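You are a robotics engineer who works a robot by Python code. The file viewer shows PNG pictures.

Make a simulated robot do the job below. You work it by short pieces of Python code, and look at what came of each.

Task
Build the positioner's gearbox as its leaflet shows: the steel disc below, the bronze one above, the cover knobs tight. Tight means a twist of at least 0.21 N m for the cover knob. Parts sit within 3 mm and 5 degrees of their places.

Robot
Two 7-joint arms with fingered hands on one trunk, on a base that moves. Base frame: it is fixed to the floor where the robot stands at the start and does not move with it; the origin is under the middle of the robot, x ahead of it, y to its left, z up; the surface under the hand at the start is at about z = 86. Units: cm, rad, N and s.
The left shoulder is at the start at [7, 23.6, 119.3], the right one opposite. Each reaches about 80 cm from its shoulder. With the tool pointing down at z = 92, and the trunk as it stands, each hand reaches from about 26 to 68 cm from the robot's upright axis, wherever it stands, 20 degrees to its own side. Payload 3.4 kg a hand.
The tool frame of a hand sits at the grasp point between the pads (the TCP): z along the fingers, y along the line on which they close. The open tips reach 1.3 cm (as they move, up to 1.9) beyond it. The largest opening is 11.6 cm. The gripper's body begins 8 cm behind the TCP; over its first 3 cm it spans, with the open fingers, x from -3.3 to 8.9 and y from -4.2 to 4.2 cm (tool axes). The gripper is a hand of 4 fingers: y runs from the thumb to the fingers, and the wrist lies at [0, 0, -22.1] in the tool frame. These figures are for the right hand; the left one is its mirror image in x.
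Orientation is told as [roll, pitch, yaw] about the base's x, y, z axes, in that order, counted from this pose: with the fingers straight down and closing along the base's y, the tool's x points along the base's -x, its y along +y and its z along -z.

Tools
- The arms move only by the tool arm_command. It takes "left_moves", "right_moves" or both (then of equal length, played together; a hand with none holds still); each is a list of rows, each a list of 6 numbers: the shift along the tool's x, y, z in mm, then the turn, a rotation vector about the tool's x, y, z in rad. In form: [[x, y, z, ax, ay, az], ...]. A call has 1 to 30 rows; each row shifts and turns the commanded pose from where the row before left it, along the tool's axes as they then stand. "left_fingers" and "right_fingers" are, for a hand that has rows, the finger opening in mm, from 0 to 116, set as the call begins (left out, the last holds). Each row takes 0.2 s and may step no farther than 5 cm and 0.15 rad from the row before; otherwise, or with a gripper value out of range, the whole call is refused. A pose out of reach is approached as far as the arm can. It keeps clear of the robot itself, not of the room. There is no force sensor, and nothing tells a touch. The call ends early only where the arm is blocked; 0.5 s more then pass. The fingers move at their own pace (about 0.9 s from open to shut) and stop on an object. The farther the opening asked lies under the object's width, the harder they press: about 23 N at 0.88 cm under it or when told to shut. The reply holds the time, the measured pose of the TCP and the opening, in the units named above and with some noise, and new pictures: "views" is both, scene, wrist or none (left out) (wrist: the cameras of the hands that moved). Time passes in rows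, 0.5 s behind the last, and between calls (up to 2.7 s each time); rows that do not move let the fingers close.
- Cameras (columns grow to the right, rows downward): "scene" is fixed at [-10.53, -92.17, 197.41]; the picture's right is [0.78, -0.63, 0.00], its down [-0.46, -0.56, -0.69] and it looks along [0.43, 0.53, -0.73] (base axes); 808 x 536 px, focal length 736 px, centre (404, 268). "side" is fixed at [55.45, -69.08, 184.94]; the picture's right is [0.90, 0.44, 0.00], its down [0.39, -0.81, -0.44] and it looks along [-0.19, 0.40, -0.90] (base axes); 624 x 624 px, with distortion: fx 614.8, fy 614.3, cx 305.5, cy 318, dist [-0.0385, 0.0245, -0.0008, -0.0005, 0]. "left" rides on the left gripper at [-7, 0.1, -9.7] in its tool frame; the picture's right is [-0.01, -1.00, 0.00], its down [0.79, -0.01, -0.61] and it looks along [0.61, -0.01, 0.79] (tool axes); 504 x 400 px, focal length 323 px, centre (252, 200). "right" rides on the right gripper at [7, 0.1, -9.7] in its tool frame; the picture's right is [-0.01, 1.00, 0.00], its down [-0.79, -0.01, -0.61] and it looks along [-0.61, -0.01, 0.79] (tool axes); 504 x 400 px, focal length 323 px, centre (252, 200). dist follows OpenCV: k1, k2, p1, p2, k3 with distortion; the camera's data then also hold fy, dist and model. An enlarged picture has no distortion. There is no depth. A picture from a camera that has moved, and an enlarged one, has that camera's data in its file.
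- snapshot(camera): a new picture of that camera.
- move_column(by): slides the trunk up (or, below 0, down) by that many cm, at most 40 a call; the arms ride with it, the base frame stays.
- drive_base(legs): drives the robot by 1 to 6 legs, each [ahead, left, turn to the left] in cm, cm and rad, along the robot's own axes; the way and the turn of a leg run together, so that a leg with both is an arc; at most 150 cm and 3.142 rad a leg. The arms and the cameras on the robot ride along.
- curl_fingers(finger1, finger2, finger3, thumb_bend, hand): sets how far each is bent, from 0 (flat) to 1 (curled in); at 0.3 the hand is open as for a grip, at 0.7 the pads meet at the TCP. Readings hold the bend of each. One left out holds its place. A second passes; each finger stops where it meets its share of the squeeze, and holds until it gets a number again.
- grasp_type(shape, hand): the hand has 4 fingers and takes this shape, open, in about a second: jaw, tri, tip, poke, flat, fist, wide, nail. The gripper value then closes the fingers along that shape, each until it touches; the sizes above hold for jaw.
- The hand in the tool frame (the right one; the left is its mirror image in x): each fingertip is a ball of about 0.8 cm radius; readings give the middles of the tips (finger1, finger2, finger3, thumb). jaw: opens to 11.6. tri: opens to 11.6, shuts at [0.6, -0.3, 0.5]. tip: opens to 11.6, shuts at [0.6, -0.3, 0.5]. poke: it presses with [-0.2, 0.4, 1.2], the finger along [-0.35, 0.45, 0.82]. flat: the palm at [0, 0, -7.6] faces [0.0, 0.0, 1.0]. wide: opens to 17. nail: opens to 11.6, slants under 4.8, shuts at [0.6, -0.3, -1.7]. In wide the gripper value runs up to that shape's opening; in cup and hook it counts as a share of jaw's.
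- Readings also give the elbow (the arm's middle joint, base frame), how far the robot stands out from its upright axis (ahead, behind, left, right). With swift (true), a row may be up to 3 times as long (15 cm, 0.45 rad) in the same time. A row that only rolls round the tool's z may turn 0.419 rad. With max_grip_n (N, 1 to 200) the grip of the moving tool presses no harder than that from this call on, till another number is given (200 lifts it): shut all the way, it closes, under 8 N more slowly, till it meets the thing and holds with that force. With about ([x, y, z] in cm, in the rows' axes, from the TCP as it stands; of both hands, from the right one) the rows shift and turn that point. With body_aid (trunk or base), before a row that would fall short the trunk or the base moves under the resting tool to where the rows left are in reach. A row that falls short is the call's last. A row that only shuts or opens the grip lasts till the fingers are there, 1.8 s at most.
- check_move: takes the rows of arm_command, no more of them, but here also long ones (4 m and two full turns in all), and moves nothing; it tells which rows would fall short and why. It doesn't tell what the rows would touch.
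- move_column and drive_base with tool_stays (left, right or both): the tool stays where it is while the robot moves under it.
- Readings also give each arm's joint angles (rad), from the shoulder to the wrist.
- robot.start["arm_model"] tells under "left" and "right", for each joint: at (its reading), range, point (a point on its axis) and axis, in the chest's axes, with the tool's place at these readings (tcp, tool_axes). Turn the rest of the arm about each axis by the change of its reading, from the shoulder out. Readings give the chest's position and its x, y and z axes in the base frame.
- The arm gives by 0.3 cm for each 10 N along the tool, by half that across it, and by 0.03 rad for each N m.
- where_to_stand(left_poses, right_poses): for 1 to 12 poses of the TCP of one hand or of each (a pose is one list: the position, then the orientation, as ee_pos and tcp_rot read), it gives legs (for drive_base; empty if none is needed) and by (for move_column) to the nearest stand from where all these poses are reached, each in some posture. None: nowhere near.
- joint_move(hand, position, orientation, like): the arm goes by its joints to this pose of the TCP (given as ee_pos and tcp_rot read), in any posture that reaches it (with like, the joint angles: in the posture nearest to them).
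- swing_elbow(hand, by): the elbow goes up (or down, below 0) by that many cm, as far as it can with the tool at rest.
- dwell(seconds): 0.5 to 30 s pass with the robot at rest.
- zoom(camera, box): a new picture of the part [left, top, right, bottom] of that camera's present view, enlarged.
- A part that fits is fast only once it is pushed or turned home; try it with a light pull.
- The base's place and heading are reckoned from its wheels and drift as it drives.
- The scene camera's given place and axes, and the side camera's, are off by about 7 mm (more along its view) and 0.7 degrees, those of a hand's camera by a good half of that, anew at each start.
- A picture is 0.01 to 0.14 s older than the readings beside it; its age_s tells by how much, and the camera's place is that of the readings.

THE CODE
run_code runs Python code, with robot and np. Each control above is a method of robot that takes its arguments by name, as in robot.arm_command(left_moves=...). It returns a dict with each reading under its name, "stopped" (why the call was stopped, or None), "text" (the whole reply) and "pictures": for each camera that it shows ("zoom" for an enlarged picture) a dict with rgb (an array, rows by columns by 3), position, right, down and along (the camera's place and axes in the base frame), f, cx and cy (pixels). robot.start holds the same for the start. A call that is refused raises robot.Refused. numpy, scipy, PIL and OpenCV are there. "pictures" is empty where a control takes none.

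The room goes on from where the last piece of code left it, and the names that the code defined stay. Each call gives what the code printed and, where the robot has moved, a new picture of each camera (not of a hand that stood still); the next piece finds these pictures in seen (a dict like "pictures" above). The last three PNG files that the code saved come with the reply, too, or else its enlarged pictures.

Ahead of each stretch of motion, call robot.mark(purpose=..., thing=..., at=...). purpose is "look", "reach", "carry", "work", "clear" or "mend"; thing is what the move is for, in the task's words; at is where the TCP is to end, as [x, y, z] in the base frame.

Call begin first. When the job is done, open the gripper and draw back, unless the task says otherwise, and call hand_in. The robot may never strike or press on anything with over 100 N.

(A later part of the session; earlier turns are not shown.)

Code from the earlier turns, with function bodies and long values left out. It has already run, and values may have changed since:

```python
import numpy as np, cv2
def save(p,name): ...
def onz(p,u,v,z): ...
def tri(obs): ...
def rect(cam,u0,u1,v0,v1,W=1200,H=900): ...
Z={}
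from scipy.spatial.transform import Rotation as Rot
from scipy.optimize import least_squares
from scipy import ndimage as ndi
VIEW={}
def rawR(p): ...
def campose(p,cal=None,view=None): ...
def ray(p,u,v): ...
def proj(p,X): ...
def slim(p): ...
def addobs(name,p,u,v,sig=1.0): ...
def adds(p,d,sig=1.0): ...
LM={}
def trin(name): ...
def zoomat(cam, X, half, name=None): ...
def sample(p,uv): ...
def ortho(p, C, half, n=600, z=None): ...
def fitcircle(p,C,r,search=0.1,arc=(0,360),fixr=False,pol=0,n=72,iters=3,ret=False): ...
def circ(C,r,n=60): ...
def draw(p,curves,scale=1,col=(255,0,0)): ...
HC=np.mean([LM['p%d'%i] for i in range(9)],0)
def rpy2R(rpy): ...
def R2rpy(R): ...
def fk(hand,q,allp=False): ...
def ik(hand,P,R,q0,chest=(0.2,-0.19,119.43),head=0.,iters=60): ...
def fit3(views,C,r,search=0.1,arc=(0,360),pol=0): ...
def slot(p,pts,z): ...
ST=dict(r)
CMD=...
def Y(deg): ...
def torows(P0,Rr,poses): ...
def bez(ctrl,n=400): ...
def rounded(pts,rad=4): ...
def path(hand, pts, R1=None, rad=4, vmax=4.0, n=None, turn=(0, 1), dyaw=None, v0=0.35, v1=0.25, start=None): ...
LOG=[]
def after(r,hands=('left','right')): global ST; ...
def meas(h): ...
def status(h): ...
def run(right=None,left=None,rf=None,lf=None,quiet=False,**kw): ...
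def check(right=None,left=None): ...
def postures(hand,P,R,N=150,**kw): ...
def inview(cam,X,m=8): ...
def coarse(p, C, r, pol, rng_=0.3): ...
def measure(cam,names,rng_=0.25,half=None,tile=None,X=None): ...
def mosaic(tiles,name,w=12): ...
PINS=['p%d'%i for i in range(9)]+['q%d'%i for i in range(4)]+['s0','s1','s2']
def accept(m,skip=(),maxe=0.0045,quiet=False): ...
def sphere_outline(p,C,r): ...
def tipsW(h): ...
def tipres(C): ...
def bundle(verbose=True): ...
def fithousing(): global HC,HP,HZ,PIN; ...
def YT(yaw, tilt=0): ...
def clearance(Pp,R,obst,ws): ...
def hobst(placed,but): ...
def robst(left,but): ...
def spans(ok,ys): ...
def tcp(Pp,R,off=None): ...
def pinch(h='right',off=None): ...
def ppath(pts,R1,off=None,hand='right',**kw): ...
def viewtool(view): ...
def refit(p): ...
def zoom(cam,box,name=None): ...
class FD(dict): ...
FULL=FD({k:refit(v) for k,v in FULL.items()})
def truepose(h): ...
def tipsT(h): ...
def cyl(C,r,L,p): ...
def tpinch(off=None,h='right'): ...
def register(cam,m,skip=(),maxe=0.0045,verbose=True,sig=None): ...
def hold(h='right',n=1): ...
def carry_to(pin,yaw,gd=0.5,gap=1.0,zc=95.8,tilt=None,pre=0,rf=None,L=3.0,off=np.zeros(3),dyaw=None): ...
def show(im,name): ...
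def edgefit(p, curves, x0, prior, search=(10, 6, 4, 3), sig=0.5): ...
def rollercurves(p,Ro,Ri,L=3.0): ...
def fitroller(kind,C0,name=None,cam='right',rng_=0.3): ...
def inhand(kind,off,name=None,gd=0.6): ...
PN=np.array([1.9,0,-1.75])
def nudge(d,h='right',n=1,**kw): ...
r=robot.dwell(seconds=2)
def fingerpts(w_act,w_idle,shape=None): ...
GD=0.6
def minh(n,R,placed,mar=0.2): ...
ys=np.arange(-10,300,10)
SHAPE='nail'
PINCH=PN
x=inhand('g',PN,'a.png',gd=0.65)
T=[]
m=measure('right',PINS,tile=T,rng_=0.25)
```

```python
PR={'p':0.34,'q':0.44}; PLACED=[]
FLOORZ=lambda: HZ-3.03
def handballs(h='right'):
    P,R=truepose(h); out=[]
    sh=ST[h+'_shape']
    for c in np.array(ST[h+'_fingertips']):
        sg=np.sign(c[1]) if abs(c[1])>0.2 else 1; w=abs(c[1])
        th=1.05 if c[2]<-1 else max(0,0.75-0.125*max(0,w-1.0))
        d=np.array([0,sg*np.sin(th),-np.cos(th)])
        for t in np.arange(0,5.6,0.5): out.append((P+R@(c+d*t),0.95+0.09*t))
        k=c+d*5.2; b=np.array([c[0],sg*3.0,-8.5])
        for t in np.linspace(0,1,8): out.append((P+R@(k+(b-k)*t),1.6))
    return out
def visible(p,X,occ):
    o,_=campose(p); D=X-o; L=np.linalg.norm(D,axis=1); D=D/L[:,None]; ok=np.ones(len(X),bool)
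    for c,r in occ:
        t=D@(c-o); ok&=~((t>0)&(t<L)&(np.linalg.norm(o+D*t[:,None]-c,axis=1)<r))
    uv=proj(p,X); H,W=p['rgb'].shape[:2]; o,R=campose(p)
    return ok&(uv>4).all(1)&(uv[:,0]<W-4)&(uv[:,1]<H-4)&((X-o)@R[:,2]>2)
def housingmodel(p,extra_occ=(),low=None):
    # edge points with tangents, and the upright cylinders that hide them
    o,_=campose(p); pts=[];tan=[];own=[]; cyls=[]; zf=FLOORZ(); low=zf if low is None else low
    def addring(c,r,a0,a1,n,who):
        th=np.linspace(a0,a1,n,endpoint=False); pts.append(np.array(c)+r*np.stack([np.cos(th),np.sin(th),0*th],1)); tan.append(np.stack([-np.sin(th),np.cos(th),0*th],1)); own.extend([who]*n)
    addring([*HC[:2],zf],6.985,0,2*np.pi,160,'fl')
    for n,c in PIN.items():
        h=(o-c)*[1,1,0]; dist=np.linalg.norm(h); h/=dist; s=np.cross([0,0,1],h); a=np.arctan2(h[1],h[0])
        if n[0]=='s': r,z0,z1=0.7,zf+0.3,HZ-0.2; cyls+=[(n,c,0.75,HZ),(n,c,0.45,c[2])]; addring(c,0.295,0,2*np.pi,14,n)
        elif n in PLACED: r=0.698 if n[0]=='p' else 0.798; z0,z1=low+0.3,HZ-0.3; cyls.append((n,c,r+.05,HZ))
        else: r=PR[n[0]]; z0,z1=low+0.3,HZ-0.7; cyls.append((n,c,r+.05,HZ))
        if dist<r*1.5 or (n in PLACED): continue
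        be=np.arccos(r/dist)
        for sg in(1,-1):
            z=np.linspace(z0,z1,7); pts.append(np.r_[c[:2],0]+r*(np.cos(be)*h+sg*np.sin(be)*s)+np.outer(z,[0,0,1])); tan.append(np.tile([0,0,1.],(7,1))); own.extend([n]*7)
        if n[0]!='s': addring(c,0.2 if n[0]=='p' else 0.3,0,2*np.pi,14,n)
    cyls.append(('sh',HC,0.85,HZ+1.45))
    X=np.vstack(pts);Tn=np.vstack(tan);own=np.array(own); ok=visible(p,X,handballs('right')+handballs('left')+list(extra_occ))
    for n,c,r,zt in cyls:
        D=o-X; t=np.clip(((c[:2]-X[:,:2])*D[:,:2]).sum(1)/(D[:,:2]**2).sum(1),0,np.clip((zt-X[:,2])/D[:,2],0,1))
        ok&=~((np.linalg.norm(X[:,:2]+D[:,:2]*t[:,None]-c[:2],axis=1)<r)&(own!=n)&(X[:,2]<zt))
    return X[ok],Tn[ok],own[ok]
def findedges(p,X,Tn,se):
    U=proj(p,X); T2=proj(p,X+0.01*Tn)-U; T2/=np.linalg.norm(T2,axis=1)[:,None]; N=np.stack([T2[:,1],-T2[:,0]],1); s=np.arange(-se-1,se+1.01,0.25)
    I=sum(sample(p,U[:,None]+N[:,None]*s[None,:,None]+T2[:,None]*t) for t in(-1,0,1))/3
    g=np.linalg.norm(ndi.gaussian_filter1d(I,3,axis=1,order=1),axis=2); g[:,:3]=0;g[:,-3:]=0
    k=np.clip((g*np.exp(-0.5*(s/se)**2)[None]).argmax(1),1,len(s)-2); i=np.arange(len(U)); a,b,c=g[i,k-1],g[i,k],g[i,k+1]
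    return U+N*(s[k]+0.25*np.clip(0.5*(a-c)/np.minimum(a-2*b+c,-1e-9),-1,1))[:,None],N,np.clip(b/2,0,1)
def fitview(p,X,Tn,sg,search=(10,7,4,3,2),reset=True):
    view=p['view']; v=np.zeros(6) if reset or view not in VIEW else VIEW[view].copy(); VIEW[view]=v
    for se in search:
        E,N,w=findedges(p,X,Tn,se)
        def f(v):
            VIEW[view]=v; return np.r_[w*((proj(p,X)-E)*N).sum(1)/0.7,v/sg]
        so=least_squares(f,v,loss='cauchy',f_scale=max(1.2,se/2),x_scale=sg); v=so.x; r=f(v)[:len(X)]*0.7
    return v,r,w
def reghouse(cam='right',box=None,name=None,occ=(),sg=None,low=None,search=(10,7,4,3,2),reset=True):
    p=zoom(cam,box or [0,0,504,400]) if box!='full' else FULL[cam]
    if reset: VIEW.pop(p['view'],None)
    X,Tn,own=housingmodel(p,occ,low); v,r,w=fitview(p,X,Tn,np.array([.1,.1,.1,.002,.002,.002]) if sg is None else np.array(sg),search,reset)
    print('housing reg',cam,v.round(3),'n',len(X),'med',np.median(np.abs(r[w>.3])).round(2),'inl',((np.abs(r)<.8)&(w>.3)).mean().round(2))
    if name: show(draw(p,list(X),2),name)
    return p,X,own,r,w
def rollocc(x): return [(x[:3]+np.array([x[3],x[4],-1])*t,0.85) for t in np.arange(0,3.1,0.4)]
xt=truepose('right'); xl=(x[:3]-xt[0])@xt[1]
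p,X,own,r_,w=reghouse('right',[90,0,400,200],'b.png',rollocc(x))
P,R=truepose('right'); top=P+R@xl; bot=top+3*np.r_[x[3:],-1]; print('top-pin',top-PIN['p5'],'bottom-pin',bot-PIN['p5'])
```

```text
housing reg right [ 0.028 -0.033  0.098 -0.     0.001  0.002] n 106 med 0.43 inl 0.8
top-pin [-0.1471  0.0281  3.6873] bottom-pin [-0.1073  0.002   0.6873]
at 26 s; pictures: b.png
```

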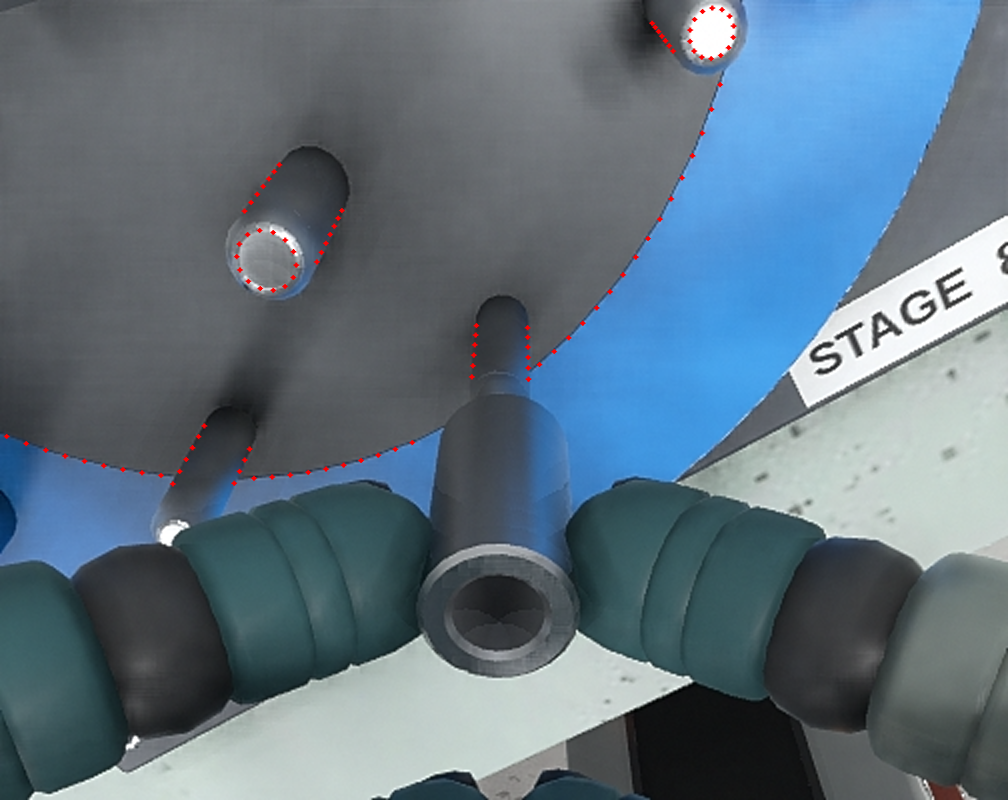

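```python
def steps(ds,h='right'):
    P,R=CMD[h]; return [(P+np.array(d,float),R) for d in ds]
c=-(0.7*bot+0.3*top-PIN['p5'])*[1,1,0]
r=run(steps([c+[0,0,-z] for z in(0.25,0.7,1.2,1.8)]))
x=inhand('g',PN,gd=0.62); xt=truepose('right'); xl=(x[:3]-xt[0])@xt[1]
reghouse('right',[90,0,400,200],'b.png',rollocc(x))
P,R=truepose('right'); top=P+R@xl; bot=top+3*np.r_[x[3:],-1]; print('top-pin',top-PIN['p5'],'bottom-pin',bot-PIN['p5'])
```

```text
right t 27.5 pos [33.05 -8.61 90.68] rpy [-0.002, 0.0, 2.619] err [-0.05  0.   -0.  ] [ 0.002 -0.001  0.001] w 0.59 stop None
   tips [[1.91, 1.32, -1.69], [-1.97, 0.68, -1.76], [-1.86, -0.64, -1.76], [1.86, -1.38, -1.71]] q [1.079, 0.674, -1.34, 2.239, -1.929, 1.733, 0.443] chest [0.24, 0.1, 119.28]
t 27.5 top rel. pinch (away from cam, left, up) [ 0.073 -0.008  0.598] tilt [-0.002 -0.003] fit 0.34 0.77
housing reg right [ 0.012 -0.054 -0.004 -0.     0.001  0.004] n 69 med 0.45 inl 0.64
top-pin [ 0.0301 -0.0085  1.9167] bottom-pin [ 0.0391 -0.0049 -1.0833]
at 28 s; pictures: scene, right, side, b.png
```

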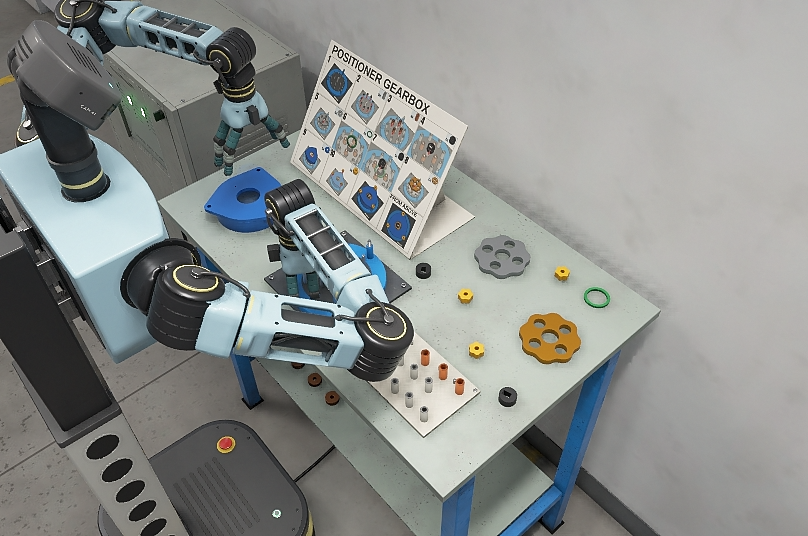

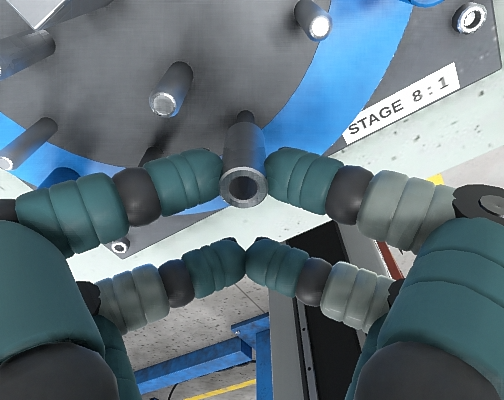

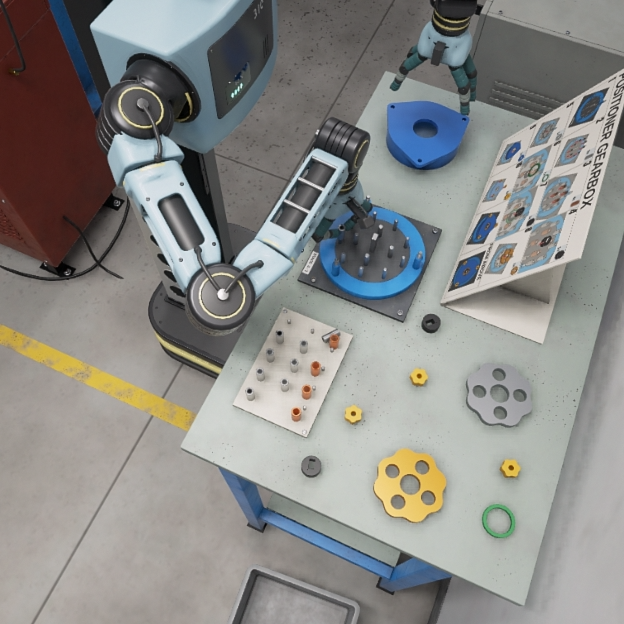

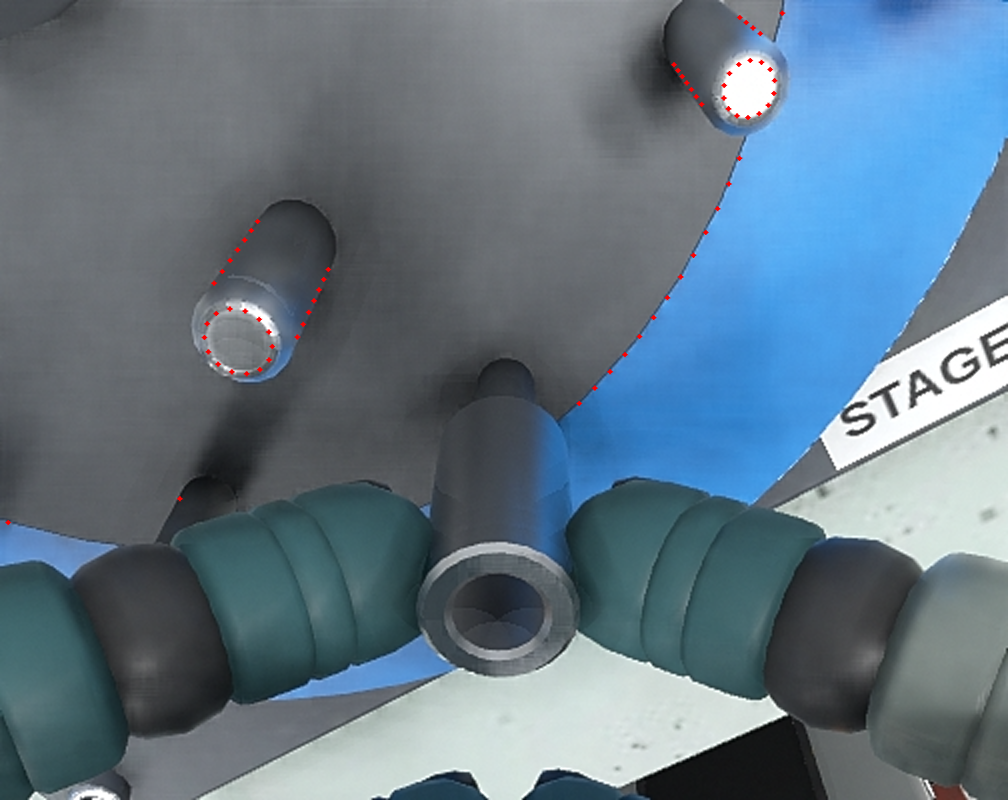

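```python
dz=top[2]-HZ+0.0
r=run(steps([[0,0,-dz*f] for f in(0.35,0.75,1.0)]))
x=inhand('g',PN,gd=0.6)
PLACED.append('p5')
# lying roller as obstacle
ZL=LM['g1'][2]-3+0.7
eA=onz(Z['r_fall'],331,155,ZL); print(eA, onz(Z['s_fall'],460*624/900,383*624/900,ZL),onz(Z['l_fall'],(1788-900)*504/1134,205*400/900,ZL))
RACK=['g1','g2','g3','g4','g6','g7','g8','o0b','o1','o2','o3']
def pickclear(n,y,rack):
    w=1.4 if n[0]=='g' else 1.6
    ob=[[*LM[k],0.7 if k[0]=='g' else 0.8] for k in rack if k!=n]+[[0,0,0,1]]
    return clearance(LM[n]-[0,0,GD],YT(y,0),ob,[(w-.35,-.3),(w+.7,w+.7)])
ys=np.arange(-10,300,10)
print('   ',' '.join('%3d'%y for y in ys))
for n in RACK: print(n[:2],'',' '.join('%3d'%min(99,round(10*pickclear(n,y,RACK))) for y in ys))
```

```text
right t 28.6 pos [33.11 -8.68 88.82] rpy [-0.002, 0.002, 2.619] err [ 0.01 -0.07  0.05] [ 0.001 -0.003  0.001] w 0.59 stop None
   tips [[1.91, 1.32, -1.69], [-1.97, 0.68, -1.76], [-1.86, -0.64, -1.76], [1.86, -1.38, -1.71]] q [1.051, 0.679, -1.374, 2.222, -1.979, 1.696, 0.426] chest [0.21, 0.12, 119.28]
t 28.6 top rel. pinch (away from cam, left, up) [ 0.113 -0.014  0.647] tilt [-0.026 -0.004] fit 0.43 0.7
[ 40.2029 -28.5961  87.4804] [ 40.1189 -28.5151  87.4804] [ 41.9604 -25.7156  87.4804]
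    -10   0  10  20  30  40  50  60  70  80  90 100 110 120 130 140 150 160 170 180 190 200 210 220 230 240 250 260 270 280 290
g1   -8  -7  -8  -9  -9  -9  -7   0   2  -2  -4  -3   1   6  12   9   4  -1  -6  -7  -7  -3   3  -1  -6  -8  -9  -8  -8  -8  -9
g2   -8  -7  -8  -9  -9  -9  -7  -8  -9  -8  -8  -8  -9  -9  -7  -3   3  -1  -6  -7  -7  -3   2  -1  -6  -8  -9  -8  -8  -8  -9
g3   -8  -7  -8  -9  -9  -9  -7  -8  -9  -8  -8  -8  -9  -9  -7  -3   2  -1  -6  -7  -7  -3   2  -1  -6  -8  -9  -8  -8  -8  -9
g4   -6  -7  -7  -3   2  -1  -6  -8  -9  -8  -8  -8  -9  -9  -7  -3   2  -1  -6  -7  -7  -3   2   8  13  17  20  15  12  13   9
g6   -9  -9  -7  -4  -1  -3  -5  -6  -9  -7  -4  -3   1  -1  -5  -9  -9  -9  -8  -7  -8  -9  -9  -9  -7  -8  -9  -8  -8  -9  -9
g7   -9  -9  -8  -8  -9  -9  -8  -8  -9  -8  -8  -8  -9  -9  -7  -9  -9  -9  -8  -7  -8  -9  -9  -9  -7  -8  -9  -8  -8  -9  -9
g8   -9  -8  -8  -9  -9  -8  -7  -8  -9  -8  -8  -8  -9  -9  -7  -9  -9  -9  -8  -7  -8  -9  -9  -9  -7   0  -2  -6  -7  -9  -6
o0    1   2   5  12  20  27  33  33  28  22  16   9   3  -1  -1   2   3  -3  -7  -9  -6  -3  -4  -7  -5  -5  -9  -7  -4   2  -2
o1   -2  -5  -5  -3  -4  -7  -5  -4   0   0  -5  -9  -9  -9  -8  -6  -8  -9  -9  -9  -8  -8  -8  -9  -8  -9  -9  -9  -8  -8  -9
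o2   -5  -7  -6  -3   2  -3  -8  -9  -9  -9  -8  -9  -9  -9  -9  -9  -8  -9  -9  -9  -8  -9  -9  -8  -9  -9  -9  -9  -8  -8  -9
o3   -5  -7  -6  -2   2  -4  -9  -9  -9  -9  -8  -9  -9  -9  -9  -6  -1  -4  -8  -7  -6  -2   3   0  -1   2   8  15  12  13  19
at 29 s; pictures: scene, right, side, 359_zoom.png
```

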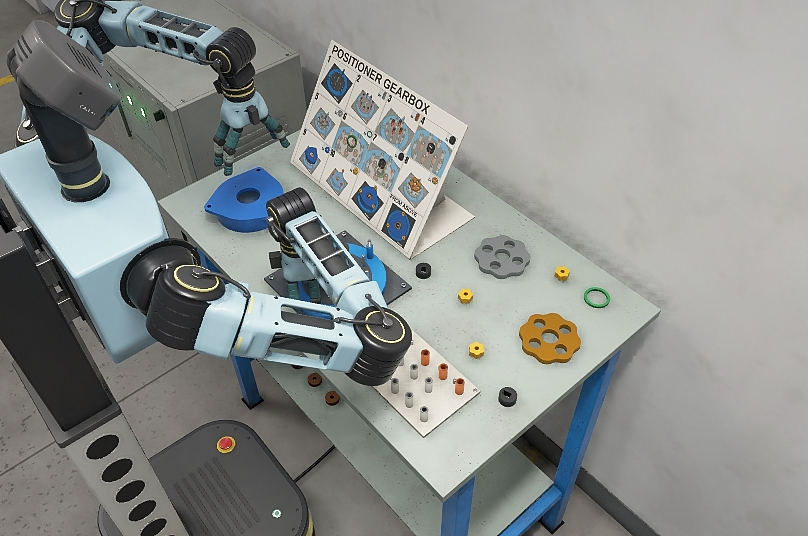

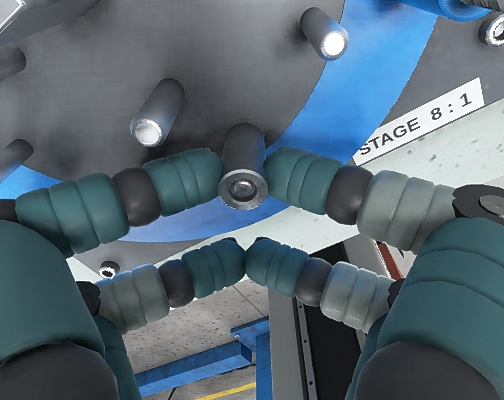

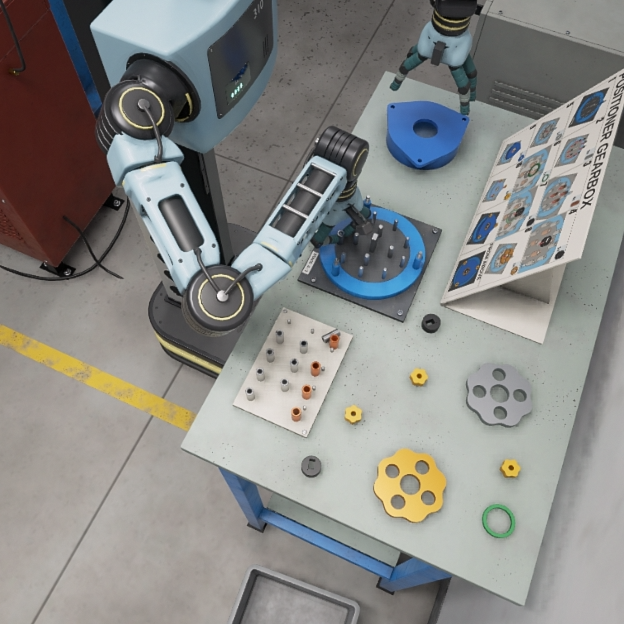

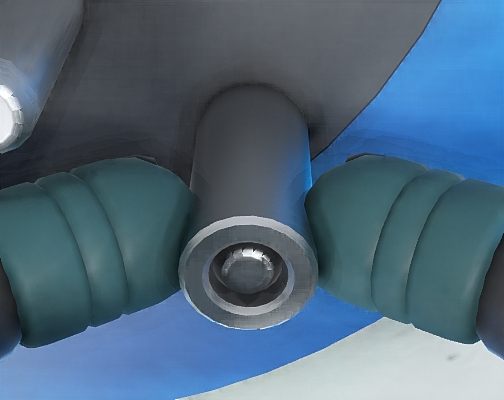

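```python
ys=np.arange(20,285,5)
HT={n:np.array([minh(n,YT(y,0),PINS[:9] if n[0]=='p' else PINS[:13],0.22) for y in ys]) for n in PINS[:13]}
# pairwise pick clearances
def pairclear(n,k,y):
    w=1.4 if n[0]=='g' else 1.6
    return clearance(LM[n]-[0,0,GD],YT(y,0),[[*LM[k],0.7 if k[0]=='g' else 0.8]],[(w-.35,-.3),(w+.7,w+.7)])
PC={(n,k):np.array([pairclear(n,k,y) for y in ys]) for n in RACK for k in RACK if k!=n}
def search(rolls,pins,fixed,y0,beam=300,wh=110):
    B=[(0,y0,tuple(rolls),tuple(pins),[])]
    for _ in range(len(rolls)):
        N={}
        for cost,y,rs,pn,hist in B:
            for g in rs:
                others=[k for k in list(rs)+fixed if k!=g]
                ok=np.min([PC[g,k] for k in others],0)>0.35 if others else np.ones(len(ys),bool)
                if not ok.any(): continue
                c1=np.where(ok,np.abs(ys-y),1e6)
                for p in pn:
                    tot=c1[:,None]+np.abs(ys[:,None]-ys[None,:])*1.2+wh*HT[p][None,:]+1e4*(HT[p][None,:]>2.0)
                    for j in np.argsort(tot.min(0))[:6:2]:
                        i=tot[:,j].argmin(); key=(int(ys[j]),tuple(k for k in rs if k!=g),tuple(k for k in pn if k!=p))
                        cc=cost+tot[i,j]
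                        if key not in N or cc<N[key][0]: N[key]=(cc,*key,hist+[(g,int(ys[i]),p,int(ys[j]),round(float(HT[p][j]),1))])
        lb=lambda s:s[0]+wh*sum(HT[p].min() for p in s[3])
        B=sorted(N.values(),key=lb)[:beam]
    return B[0]
b=search(['g1','g2','g3','g4','g6','g7','g8'],['p0','p1','p2','p3','p4','p6','p7'],['o0b','o1','o2','o3'],150); print(b[0]); [print(h) for h in b[4]]
for n in ['q0','q1','q2','q3']: print(n,[(int(y),round(float(h),1)) for y,h in zip(ys,HT[n]) if h<2.05])
```

```text
853.0
('g1', 145, 'p4', 145, 0.7)
('g2', 120, 'p3', 105, 0.7)
('g6', 105, 'p1', 80, 0.0)
('g3', 150, 'p0', 190, 1.1)
('g4', 225, 'p6', 225, 0.7)
('g8', 245, 'p7', 265, 0.7)
('g7', 250, 'p2', 270, 1.0)
q0 [(60, 2.0), (125, 1.8), (235, 2.0), (240, 2.0)]
q1 [(35, 1.8), (40, 1.8), (45, 1.8), (50, 1.8), (55, 1.8), (60, 1.8), (65, 1.8), (70, 1.8), (75, 1.8), (80, 1.9), (115, 1.8), (120, 1.8), (125, 1.8), (130, 1.8), (135, 1.8), (140, 1.8), (145, 1.8), (150, 2.0), (215, 1.8)]
q2 [(60, 2.0), (125, 1.8), (130, 1.8), (135, 1.8), (140, 1.8), (145, 1.8), (150, 1.8), (155, 1.8), (160, 1.7), (165, 1.5), (170, 1.4), (175, 1.7), (180, 1.7), (185, 1.7), (190, 1.8), (195, 1.8), (200, 1.8), (205, 1.8), (210, 1.8), (215, 1.8), (220, 1.7), (225, 1.7), (230, 1.7), (235, 1.7), (240, 2.0)]
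q3 [(35, 1.8), (150, 2.0), (215, 1.8), (220, 1.8), (225, 1.8), (230, 1.8), (235, 1.7), (240, 1.6), (245, 1.6), (250, 1.7)]
at 29 s; pictures: none, as the robot has not moved
```

```python
import io,contextlib
def ok(ps,h='right'):
    c=check(**{h:ps}).split('\n')[0]
    if 'every row' not in c: raise RuntimeError(c)
def curyaw(h='right'): return YAW[h]
YAW={'right':150.,'left':90.}
def thingname(g): return ('grey' if g[0] in'gp' else 'orange')+' roller'
def goto_pick(g,yaw,release=True,zc=95.3,op=None):
    w=1.4 if g[0]=='g' else 1.6; op=op or 10*(w+0.7)
    R1=Y(yaw); a=pinch(); b=LM[g]+[0,0,1.35]
    if release:
        robot.mark(purpose='clear',thing=thingname(g),at=(CMD['right'][0]+[0,0,3]).tolist())
        run(hold(),rf=op,quiet=True)
    ps=ppath([[a[0],a[1],zc+0.7],[b[0],b[1],zc],b],R1,rad=[2.5,2.5],vmax=3.6,turn=(0.2,0.9),dyaw=yaw-YAW['right']); ok(ps)
    robot.mark(purpose='reach',thing=thingname(g),at=tcp(LM[g]-[0,0,GD],R1).tolist())
    run(ps,rf=None if release else op); YAW['right']=yaw
def seeroller(g,name=None):
    # roller top relative to the pinch, in base axes
    P,R=truepose('right'); Pp=P+R@PINCH; x,e,inl=fitroller(g[0],LM[g],name,rng_=0.45)
    o,_=campose(FULL['right']); Pc=pinch(); zk=LM[g][2]-(Pc[2]-Pp[2])*0.5
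    s=0.5*(1+(zk-o[2])/(x[2]-o[2])); top=o+(x[:3]-o)*s
    yaw=np.radians(YAW['right']); Rz=Rot.from_euler('z',yaw).as_matrix(); d=top-Pp
    print(g,'rel pinch (away,left,up)',(Rz.T@d).round(3),'dz radius-vs-model',round(x[2]-zk,2),'tilt',x[3:].round(3),'fit',round(e,2),round(inl,2))
    if inl<0.45 or abs(x[2]-zk)>0.45: raise RuntimeError('bad fit')
    return d,Rz.T@d
def descend_pick(g):
    d,dl=seeroller(g); d=d-[0,0,GD]
    run(steps([d*[1,1,0.3],d*[1,1,0.7],d]))
    d,dl=seeroller(g)
    if abs(dl[0])>0.085 or abs(dl[1])>0.16 or abs(dl[2]-GD)>0.15:
        nudge((d-[0,0,GD])*0.9); d,dl=seeroller(g)
    if abs(dl[0])>0.11 or abs(dl[1])>0.2: raise RuntimeError('off centre')
def close_roller(g,name=None):
    run(hold(),rf=0,max_grip_n=3,quiet=True); print(ST['right_grip_width'],ST['right_fingertips'])
    x=inhand(g[0],PINCH,name,gd=GD); return x
goto_pick('g1',140)
d=seeroller('g1','a.png')
```

```text
right t 32.4 pos [ 31.94 -30.59  89.27] rpy [0.002, -0.004, 2.445] err [ 0.05 -0.12 -0.11] [0.001 0.004 0.002] w 2.09 stop None
   tips [[1.85, 1.97, -1.66], [-1.95, 1.86, -1.75], [-1.84, -1.8, -1.78], [1.92, -1.87, -1.65]] q [0.89, 1.555, -1.196, 2.382, -1.801, 1.37, -0.024] chest [0.21, -0.03, 119.19]
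g1 rel pinch (away,left,up) [ 0.11  -0.104 -1.242] dz radius-vs-model 0.1 tilt [-0.003  0.004] fit 0.37 0.82
at 32 s; pictures: scene, right, side, a.png
```

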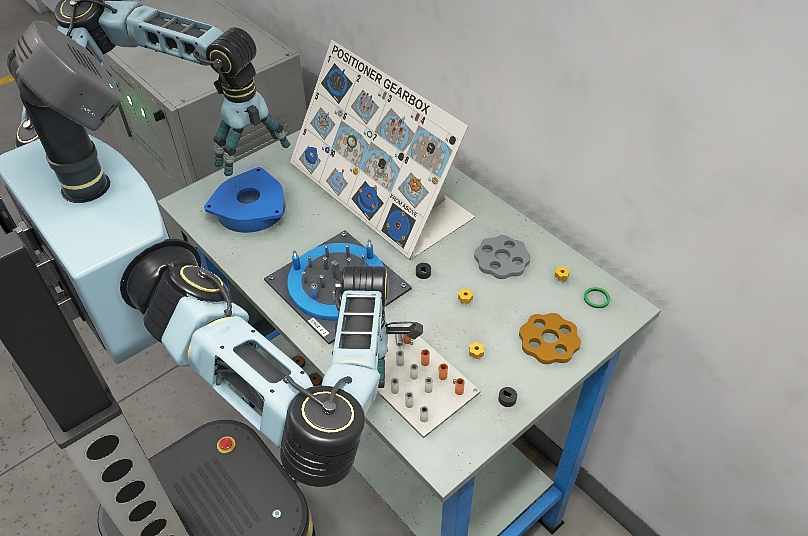

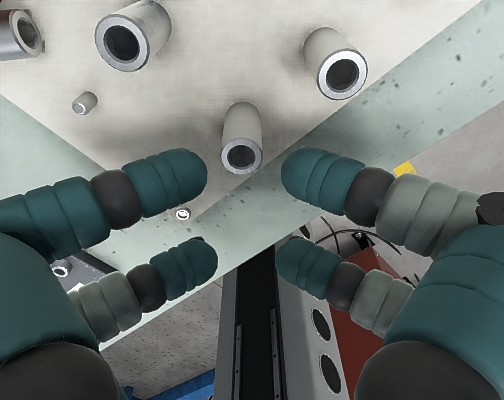

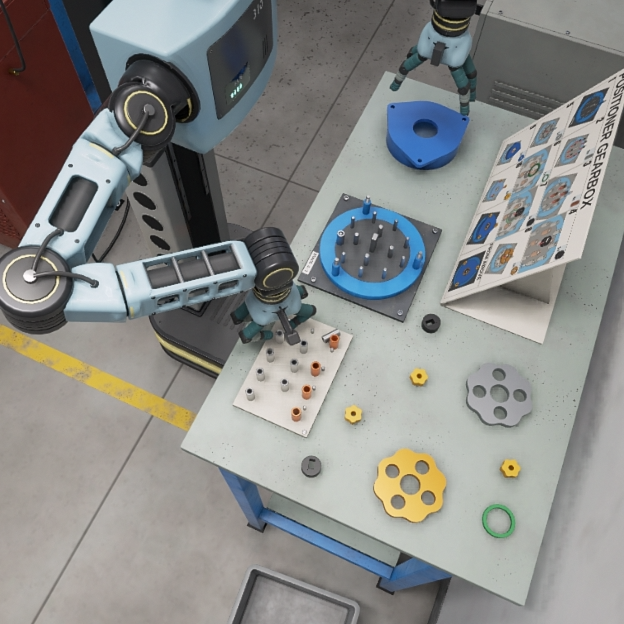

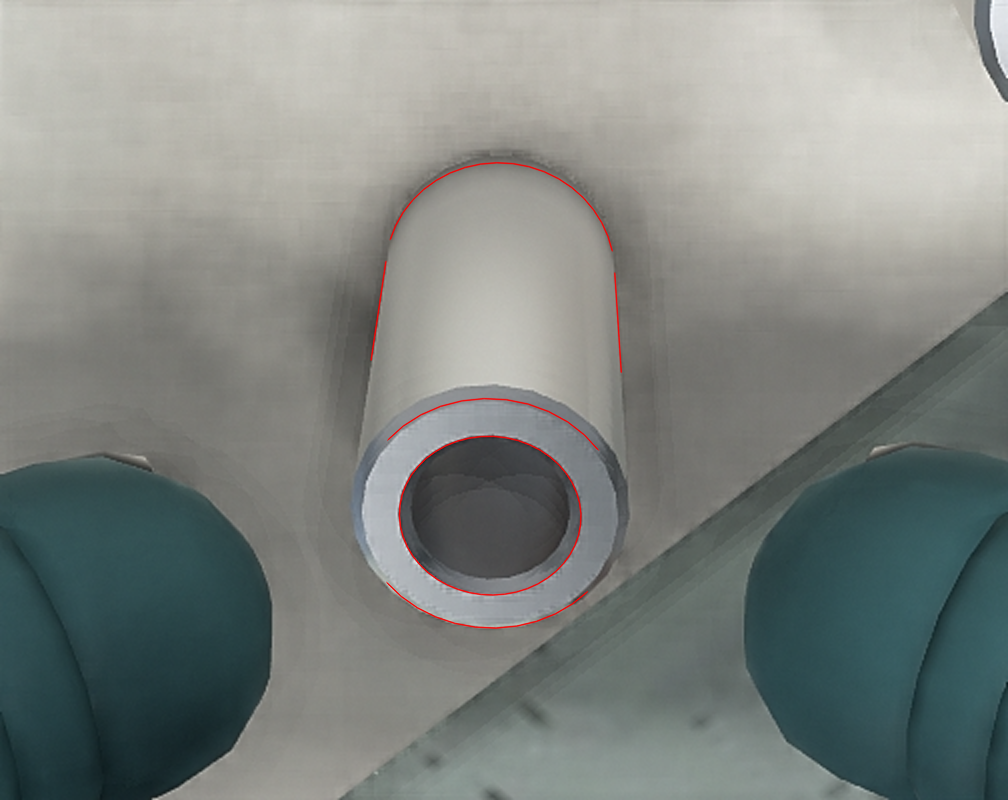

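```python
def carry_roller(pin,yaw,gd,zc=95.6):
    R1=Y(yaw); a=pinch(); b=PIN[pin]+[0,0,0.8+3-gd]
    ps=ppath([[a[0],a[1],zc],[b[0],b[1],zc+1.0],b],R1,rad=[3.6,2.5],vmax=3.0,turn=(0.22,0.95),dyaw=yaw-YAW['right']); ok(ps)
    robot.mark(purpose='carry',thing=thingname(pin),at=tcp(PIN[pin]-[0,0,gd],R1).tolist())
    run(ps); YAW['right']=yaw
def see_over(pin,name=None,name2=None):
    x=inhand(pin[0],PINCH,name2,gd=GD); xt=truepose('right'); xl=(x[:3]-xt[0])@xt[1]
    p,X,own,r_,w=reghouse('right',[40,0,460,330],name,rollocc(x))
    P,R=truepose('right'); top=P+R@xl; bot=top+3*np.r_[x[3:],-1]; print('top-pin',(top-PIN[pin]).round(3),'bottom-pin',(bot-PIN[pin]).round(3))
    inl=((np.abs(r_)<.8)&(w>.3)).mean()
    return top,bot,inl,x
def insert(pin,h,top,bot):
    c=-(0.75*bot+0.25*top-PIN[pin])*[1,1,0]; dz=top[2]-HZ-h
    zs=[0.25,0.7,1.2]
    while dz-zs[-1]>0.9: zs.append(zs[-1]+0.7)
    zs=[z for z in zs if z<dz-0.15]+[dz]
    run(steps([c+[0,0,-z] for z in zs]))
def grip_and_carry(g,pin,yaw):
    descend_pick(g); x=close_roller(g); RACK.remove(g)
    P,R=truepose('right'); d=(x[:3]-P-R@PINCH)@R
    if abs(d[0])>0.15 or not 0.42<-d[2]<0.9: raise RuntimeError('grip looks off')
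    carry_roller(pin,yaw,-d[2]); return see_over(pin,'b.png')
top,bot,inl,x=grip_and_carry('g1','p4',142)
```

```text
g1 rel pinch (away,left,up) [ 0.111 -0.104 -1.243] dz radius-vs-model 0.1 tilt [-0.005  0.004] fit 0.33 0.83
right t 33.7 pos [ 31.83 -30.34  87.46] rpy [0.002, -0.002, 2.445] err [-0.05 -0.02 -0.08] [-0.     0.003  0.002] w 2.09 stop None
   tips [[1.85, 1.97, -1.66], [-1.95, 1.86, -1.75], [-1.84, -1.8, -1.78], [1.92, -1.87, -1.65]] q [0.853, 1.532, -1.223, 2.363, -1.859, 1.333, -0.01] chest [0.22, -0.02, 119.19]
g1 rel pinch (away,left,up) [ 0.012 -0.032  0.566] dz radius-vs-model 0.06 tilt [ 0.004 -0.002] fit 0.38 0.78
0.61 [[1.89, 1.29, -1.72], [-1.87, 0.71, -1.83], [-1.93, -0.69, -1.8], [1.94, -1.28, -1.8]]
t 34.8 top rel. pinch (away from cam, left, up) [-0.113  0.03   0.673] tilt [ 0.017 -0.002] fit 0.28 0.8
right t 38.1 pos [33.66 -4.24 92.66] rpy [0.002, 0.004, 2.482] err [-0.09 -0.04  0.2 ] [-0.004 -0.002  0.004] w 0.03 stop None
   tips [[1.94, 0.71, -1.8], [-1.81, 0.52, -1.71], [-1.86, -0.52, -1.74], [1.9, -0.56, -1.73]] q [1.194, 0.501, -1.391, 2.133, -1.862, 1.738, 0.668] chest [0.31, 0.05, 119.29]
t 38.1 top rel. pinch (away from cam, left, up) [ 0.137 -0.275  0.466] tilt [-0.013 -0.027] fit 0.4 0.37
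housing reg right [-0.009 -0.093  0.135  0.001 -0.002  0.003] n 135 med 0.26 inl 0.77
top-pin [-0.013  0.293  3.631] bottom-pin [0.067 0.334 0.631]
at 38 s; pictures: scene, right, side, b.png
```

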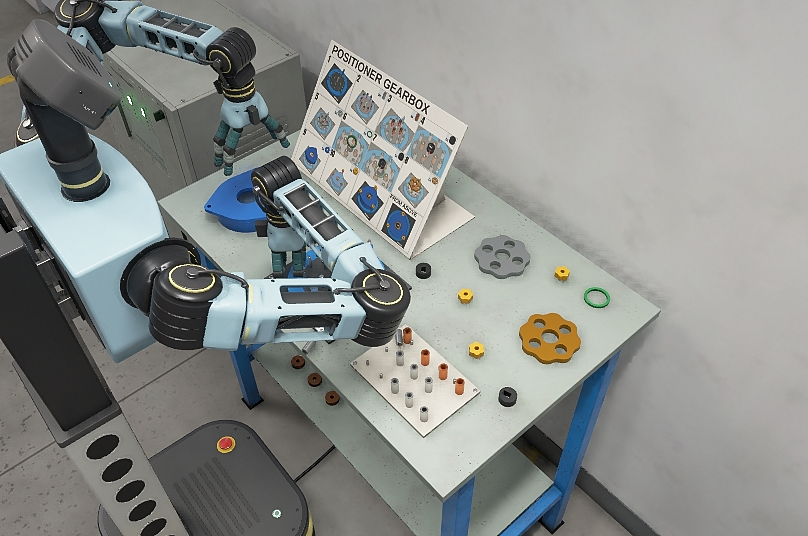

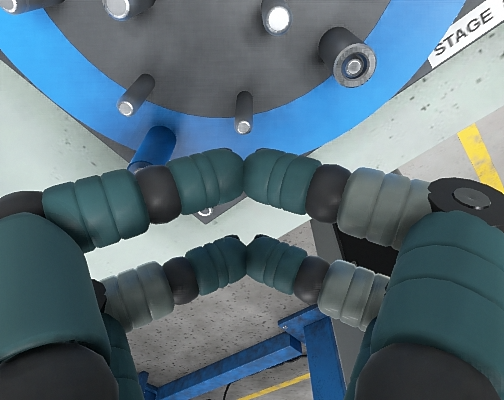

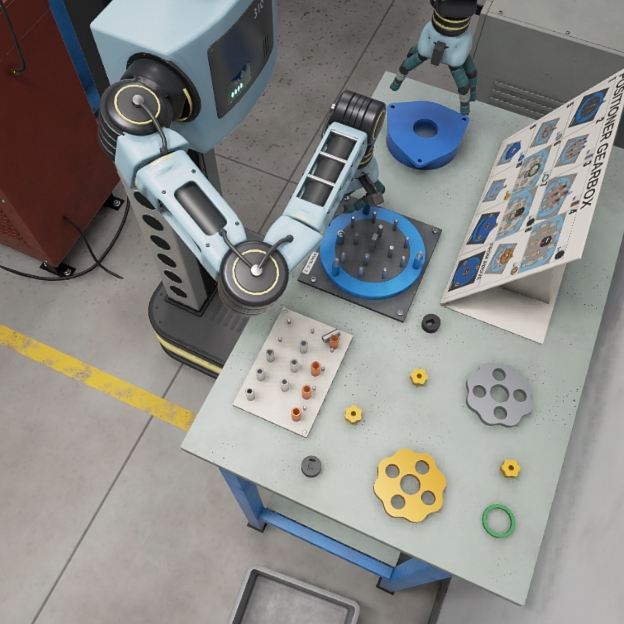

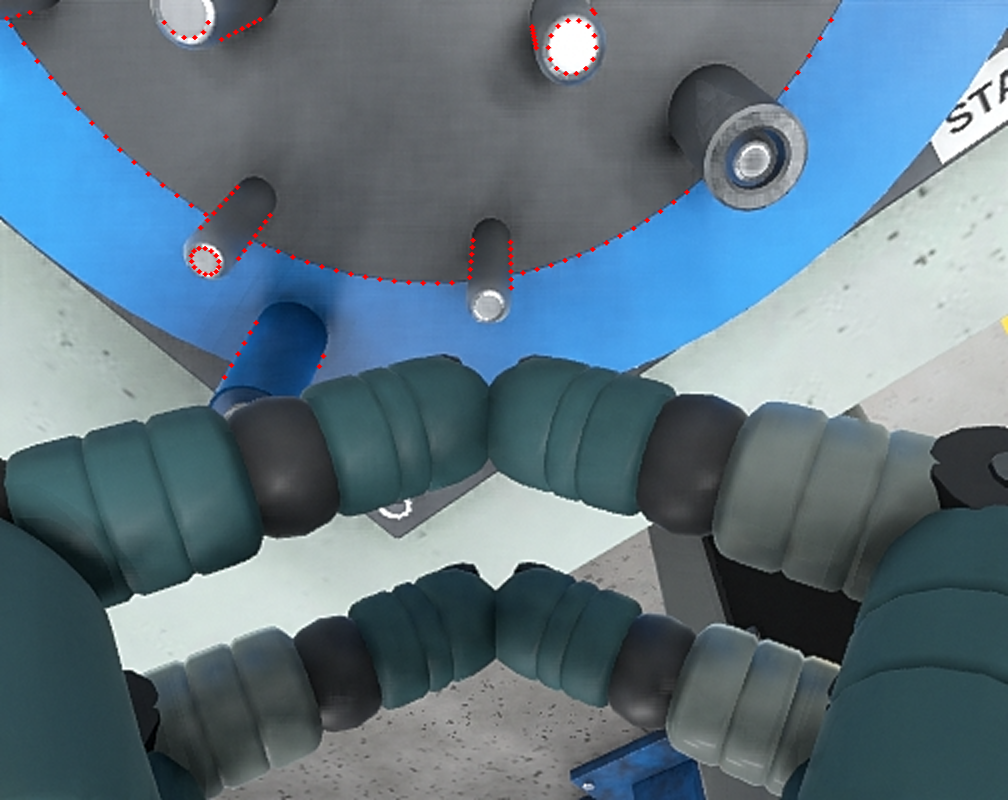

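```python
a=zoom('scene',[260,310,400,402],'a.png'); Z['c_fall2']=a
b=zoom('side',[200,240,340,380],'b.png')
c=zoom('left',[100,250,260,400],'c.png')
```

```text
at 38 s; pictures: a.png, b.png, c.png
```

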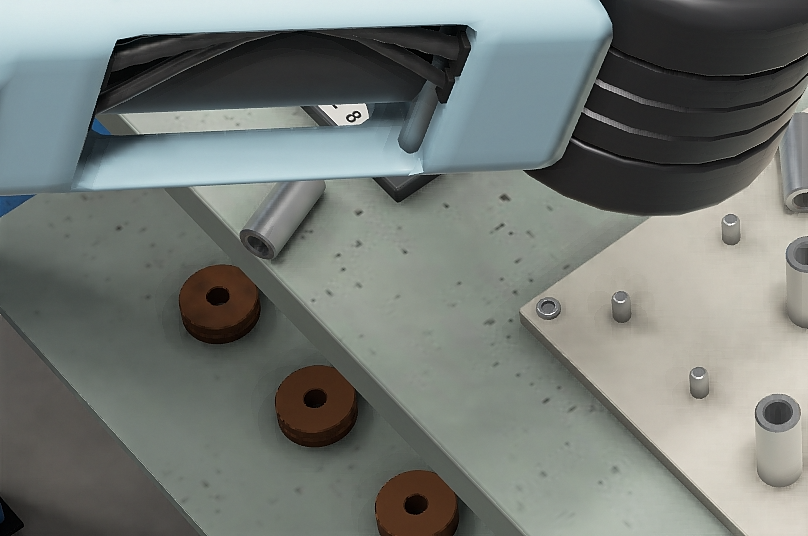

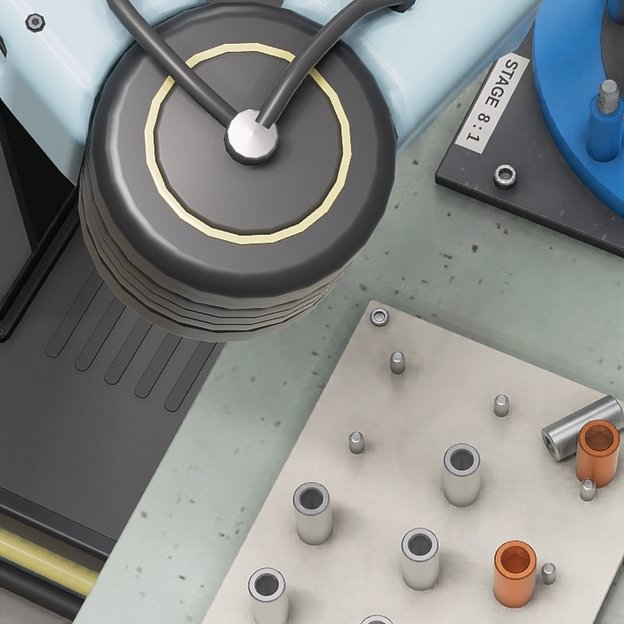

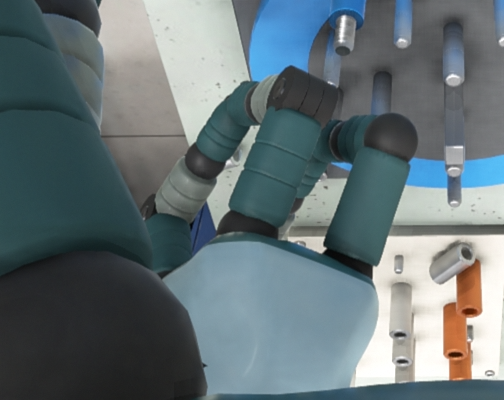

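```python
ends=[onz(Z['c_fall2'],258,243,86.75),onz(Z['c_fall2'],308,188,86.75)]; print(ends)
tw=tipsT('right'); print(tw)
a=zoomat('left',tw.mean(0),3.5); b=zoom('right',[205,135,289,202]); c=zoom('right',[205,220,289,287]); d=zoomat('scene',tw.mean(0),3)
show(np.vstack([np.hstack([cv2.resize(a['rgb'],(756,600)),cv2.resize(d['rgb'][:,66:741],(756,600))]),np.hstack([cv2.resize(b['rgb'],(756,600)),cv2.resize(c['rgb'],(756,600))])]),'a.png')
```

```text
[array([ 26.0257, -18.2628,  86.75  ]), array([ 28.4945, -17.4957,  86.75  ])]
[[34.7679 -5.9606 94.3003]
 [31.9332 -3.4989 94.1938]
 [32.5351 -2.6492 94.2227]
 [35.5198 -4.9364 94.229 ]]
at 38 s; pictures: a.png
```

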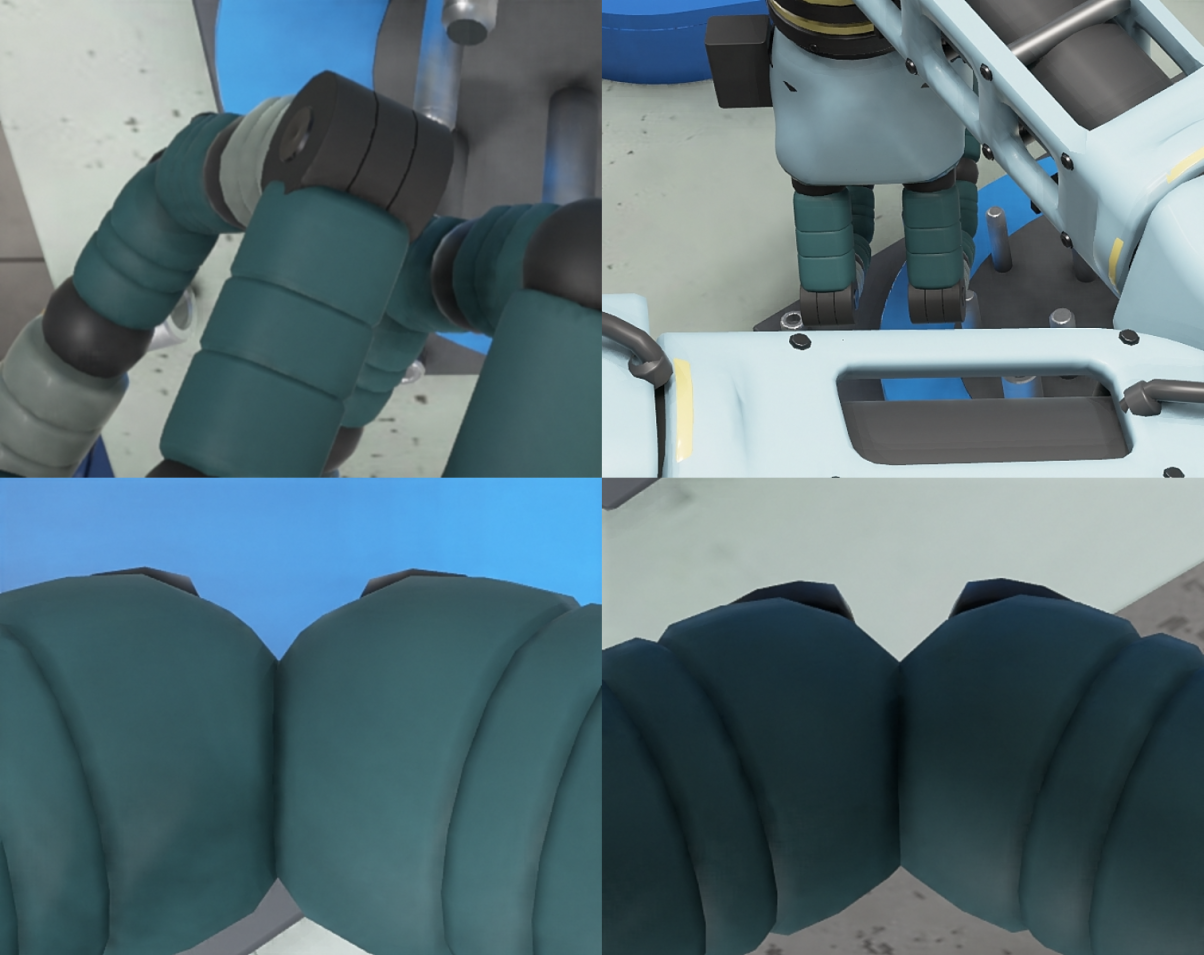

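```python
import os,glob
fs=sorted(glob.glob('*.png'),key=os.path.getmtime); print(fs[-60:])
for i,L in enumerate(LOG): print(i+1,L['clock'],L['right_grip_width'],L['right_bend'],L['right_fingertips'][0],L['right_fingertips'][3])
```

```text
['m1.png', 'm2.png', 'b.png', 'c.png', 'a.png']
1 3.5 11.58 [0.3, 0.3, 0.3, 0.3] [1.87, 6.6, 0.47] [1.93, -6.58, 0.51]
2 6.9 2.32 [0.62, 0.62, 0.62, 0.62] [1.89, 1.95, 0.51] [1.86, -2.06, 0.49]
3 8.5 2.16 [0.62, 0.62, 0.62, 0.63] [1.92, 1.93, 0.43] [1.94, -1.91, 0.47]
4 9.6 2.16 [0.62, 0.62, 0.62, 0.63] [1.92, 1.93, 0.43] [1.94, -1.91, 0.47]
5 11.1 1.03 [0.67, 0.71, 0.71, 0.66] [1.97, 1.29, 0.37] [1.88, -1.22, 0.42]
6 14.3 1.1 [0.67, 0.67, 0.67, 0.66] [1.83, 1.28, 0.53] [1.86, -1.36, 0.41]
7 15.2 11.45 [0.31, 0.31, 0.32, 0.3] [1.96, 6.32, 0.52] [1.83, -6.51, 0.54]
8 17.4 2.16 [0.68, 0.67, 0.68, 0.48] [1.98, 1.9, -1.69] [1.85, -1.85, -1.71]
9 19.0 2.2 [0.68, 0.67, 0.67, 0.48] [1.98, 1.9, -1.69] [1.85, -1.85, -1.71]
10 19.6 2.2 [0.68, 0.67, 0.67, 0.48] [1.98, 1.9, -1.69] [1.85, -1.85, -1.71]
11 20.8 0.72 [0.72, 0.76, 0.76, 0.48] [1.91, 1.32, -1.69] [1.93, -1.28, -1.79]
12 21.5 0.6 [0.72, 0.76, 0.76, 0.48] [1.91, 1.32, -1.69] [1.86, -1.38, -1.71]
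13 23.5 0.6 [0.72, 0.76, 0.76, 0.48] [1.91, 1.32, -1.69] [1.86, -1.38, -1.71]
14 26.1 0.59 [0.72, 0.76, 0.76, 0.48] [1.91, 1.32, -1.69] [1.86, -1.38, -1.71]
15 27.5 0.59 [0.72, 0.76, 0.76, 0.48] [1.91, 1.32, -1.69] [1.86, -1.38, -1.71]
16 28.6 0.59 [0.72, 0.76, 0.76, 0.48] [1.91, 1.32, -1.69] [1.86, -1.38, -1.71]
17 29.7 2.1 [0.67, 0.68, 0.68, 0.48] [1.85, 1.97, -1.66] [1.92, -1.87, -1.65]
18 32.4 2.09 [0.67, 0.68, 0.68, 0.48] [1.85, 1.97, -1.66] [1.92, -1.87, -1.65]
19 33.7 2.09 [0.67, 0.68, 0.68, 0.48] [1.85, 1.97, -1.66] [1.92, -1.87, -1.65]
20 34.8 0.61 [0.72, 0.75, 0.76, 0.48] [1.89, 1.29, -1.72] [1.94, -1.28, -1.8]
21 38.1 0.03 [0.76, 0.76, 0.76, 0.54] [1.94, 0.71, -1.8] [1.9, -0.56, -1.73]
at 38 s; pictures: none, as the robot has not moved
```

```python
AIM=0.05
def descend_pick(g,tol=0.035):
    a=np.radians(YAW['right']); aim=np.array([AIM*np.cos(a),AIM*np.sin(a),GD])
    d,dl=seeroller(g); d=d-aim
    run(steps([d*[1,1,0.3],d*[1,1,0.7],d]),quiet=True)
    for k in range(3):
        d,dl=seeroller(g)
        if k<2 and (abs(dl[0]-AIM)>tol or abs(dl[1])>0.1 or abs(dl[2]-GD)>0.15): nudge((d-aim)*0.85,quiet=True)
        else: break
    return dl
print(pickclear('g2',125,RACK))
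goto_pick('g2',125,release=False)
dl=descend_pick('g2')
x=inhand('g',PINCH,gd=GD); pre=zoom('right',[195,115,295,215])
run(hold(),rf=0,max_grip_n=1.5); x=inhand('g',PINCH,gd=GD); post=zoom('right',[195,115,295,215])
show(np.hstack([pre['rgb'],post['rgb']]),'a.png')
```

```text
0.2229227503251301
right t 41.2 pos [ 32.3  -34.06  89.27] rpy [-0.002, 0.002, 2.18] err [-0.05 -0.14 -0.12] [-0.    -0.003 -0.002] w 2.06 stop None
   tips [[1.93, 1.84, -1.66], [-1.85, 1.95, -1.69], [-1.88, -1.88, -1.68], [1.88, -1.71, -1.75]] q [0.965, 1.639, -1.276, 2.328, -1.761, 1.316, 0.108] chest [0.21, 0.01, 119.28]
g2 rel pinch (away,left,up) [ 0.06  -0.041 -1.29 ] dz radius-vs-model 0.01 tilt [ 0.007 -0.012] fit 0.62 0.69
g2 rel pinch (away,left,up) [0.036 0.002 0.558] dz radius-vs-model -0.04 tilt [-0.     0.002] fit 0.39 0.78
t 42.2 top rel. pinch (away from cam, left, up) [ 0.053 -0.     0.54 ] tilt [-0.015  0.001] fit 0.55 0.71
right t 43.5 pos [ 32.32 -34.06  87.38] rpy [-0.003, 0.002, 2.18] err [-0.06 -0.17 -0.12] [ 0.    -0.004 -0.002] w 0.7 stop None
   tips [[1.95, 1.38, -1.66], [-1.94, 0.83, -1.84], [-1.92, -0.84, -1.84], [1.87, -1.3, -1.72]] q [0.93, 1.616, -1.304, 2.306, -1.81, 1.274, 0.119] chest [0.22, -0.0, 119.28]
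t 43.5 top rel. pinch (away from cam, left, up) [ 0.048 -0.004  0.617] tilt [0.005 0.007] fit 0.31 0.84
at 43 s; pictures: scene, right, side, a.png
```

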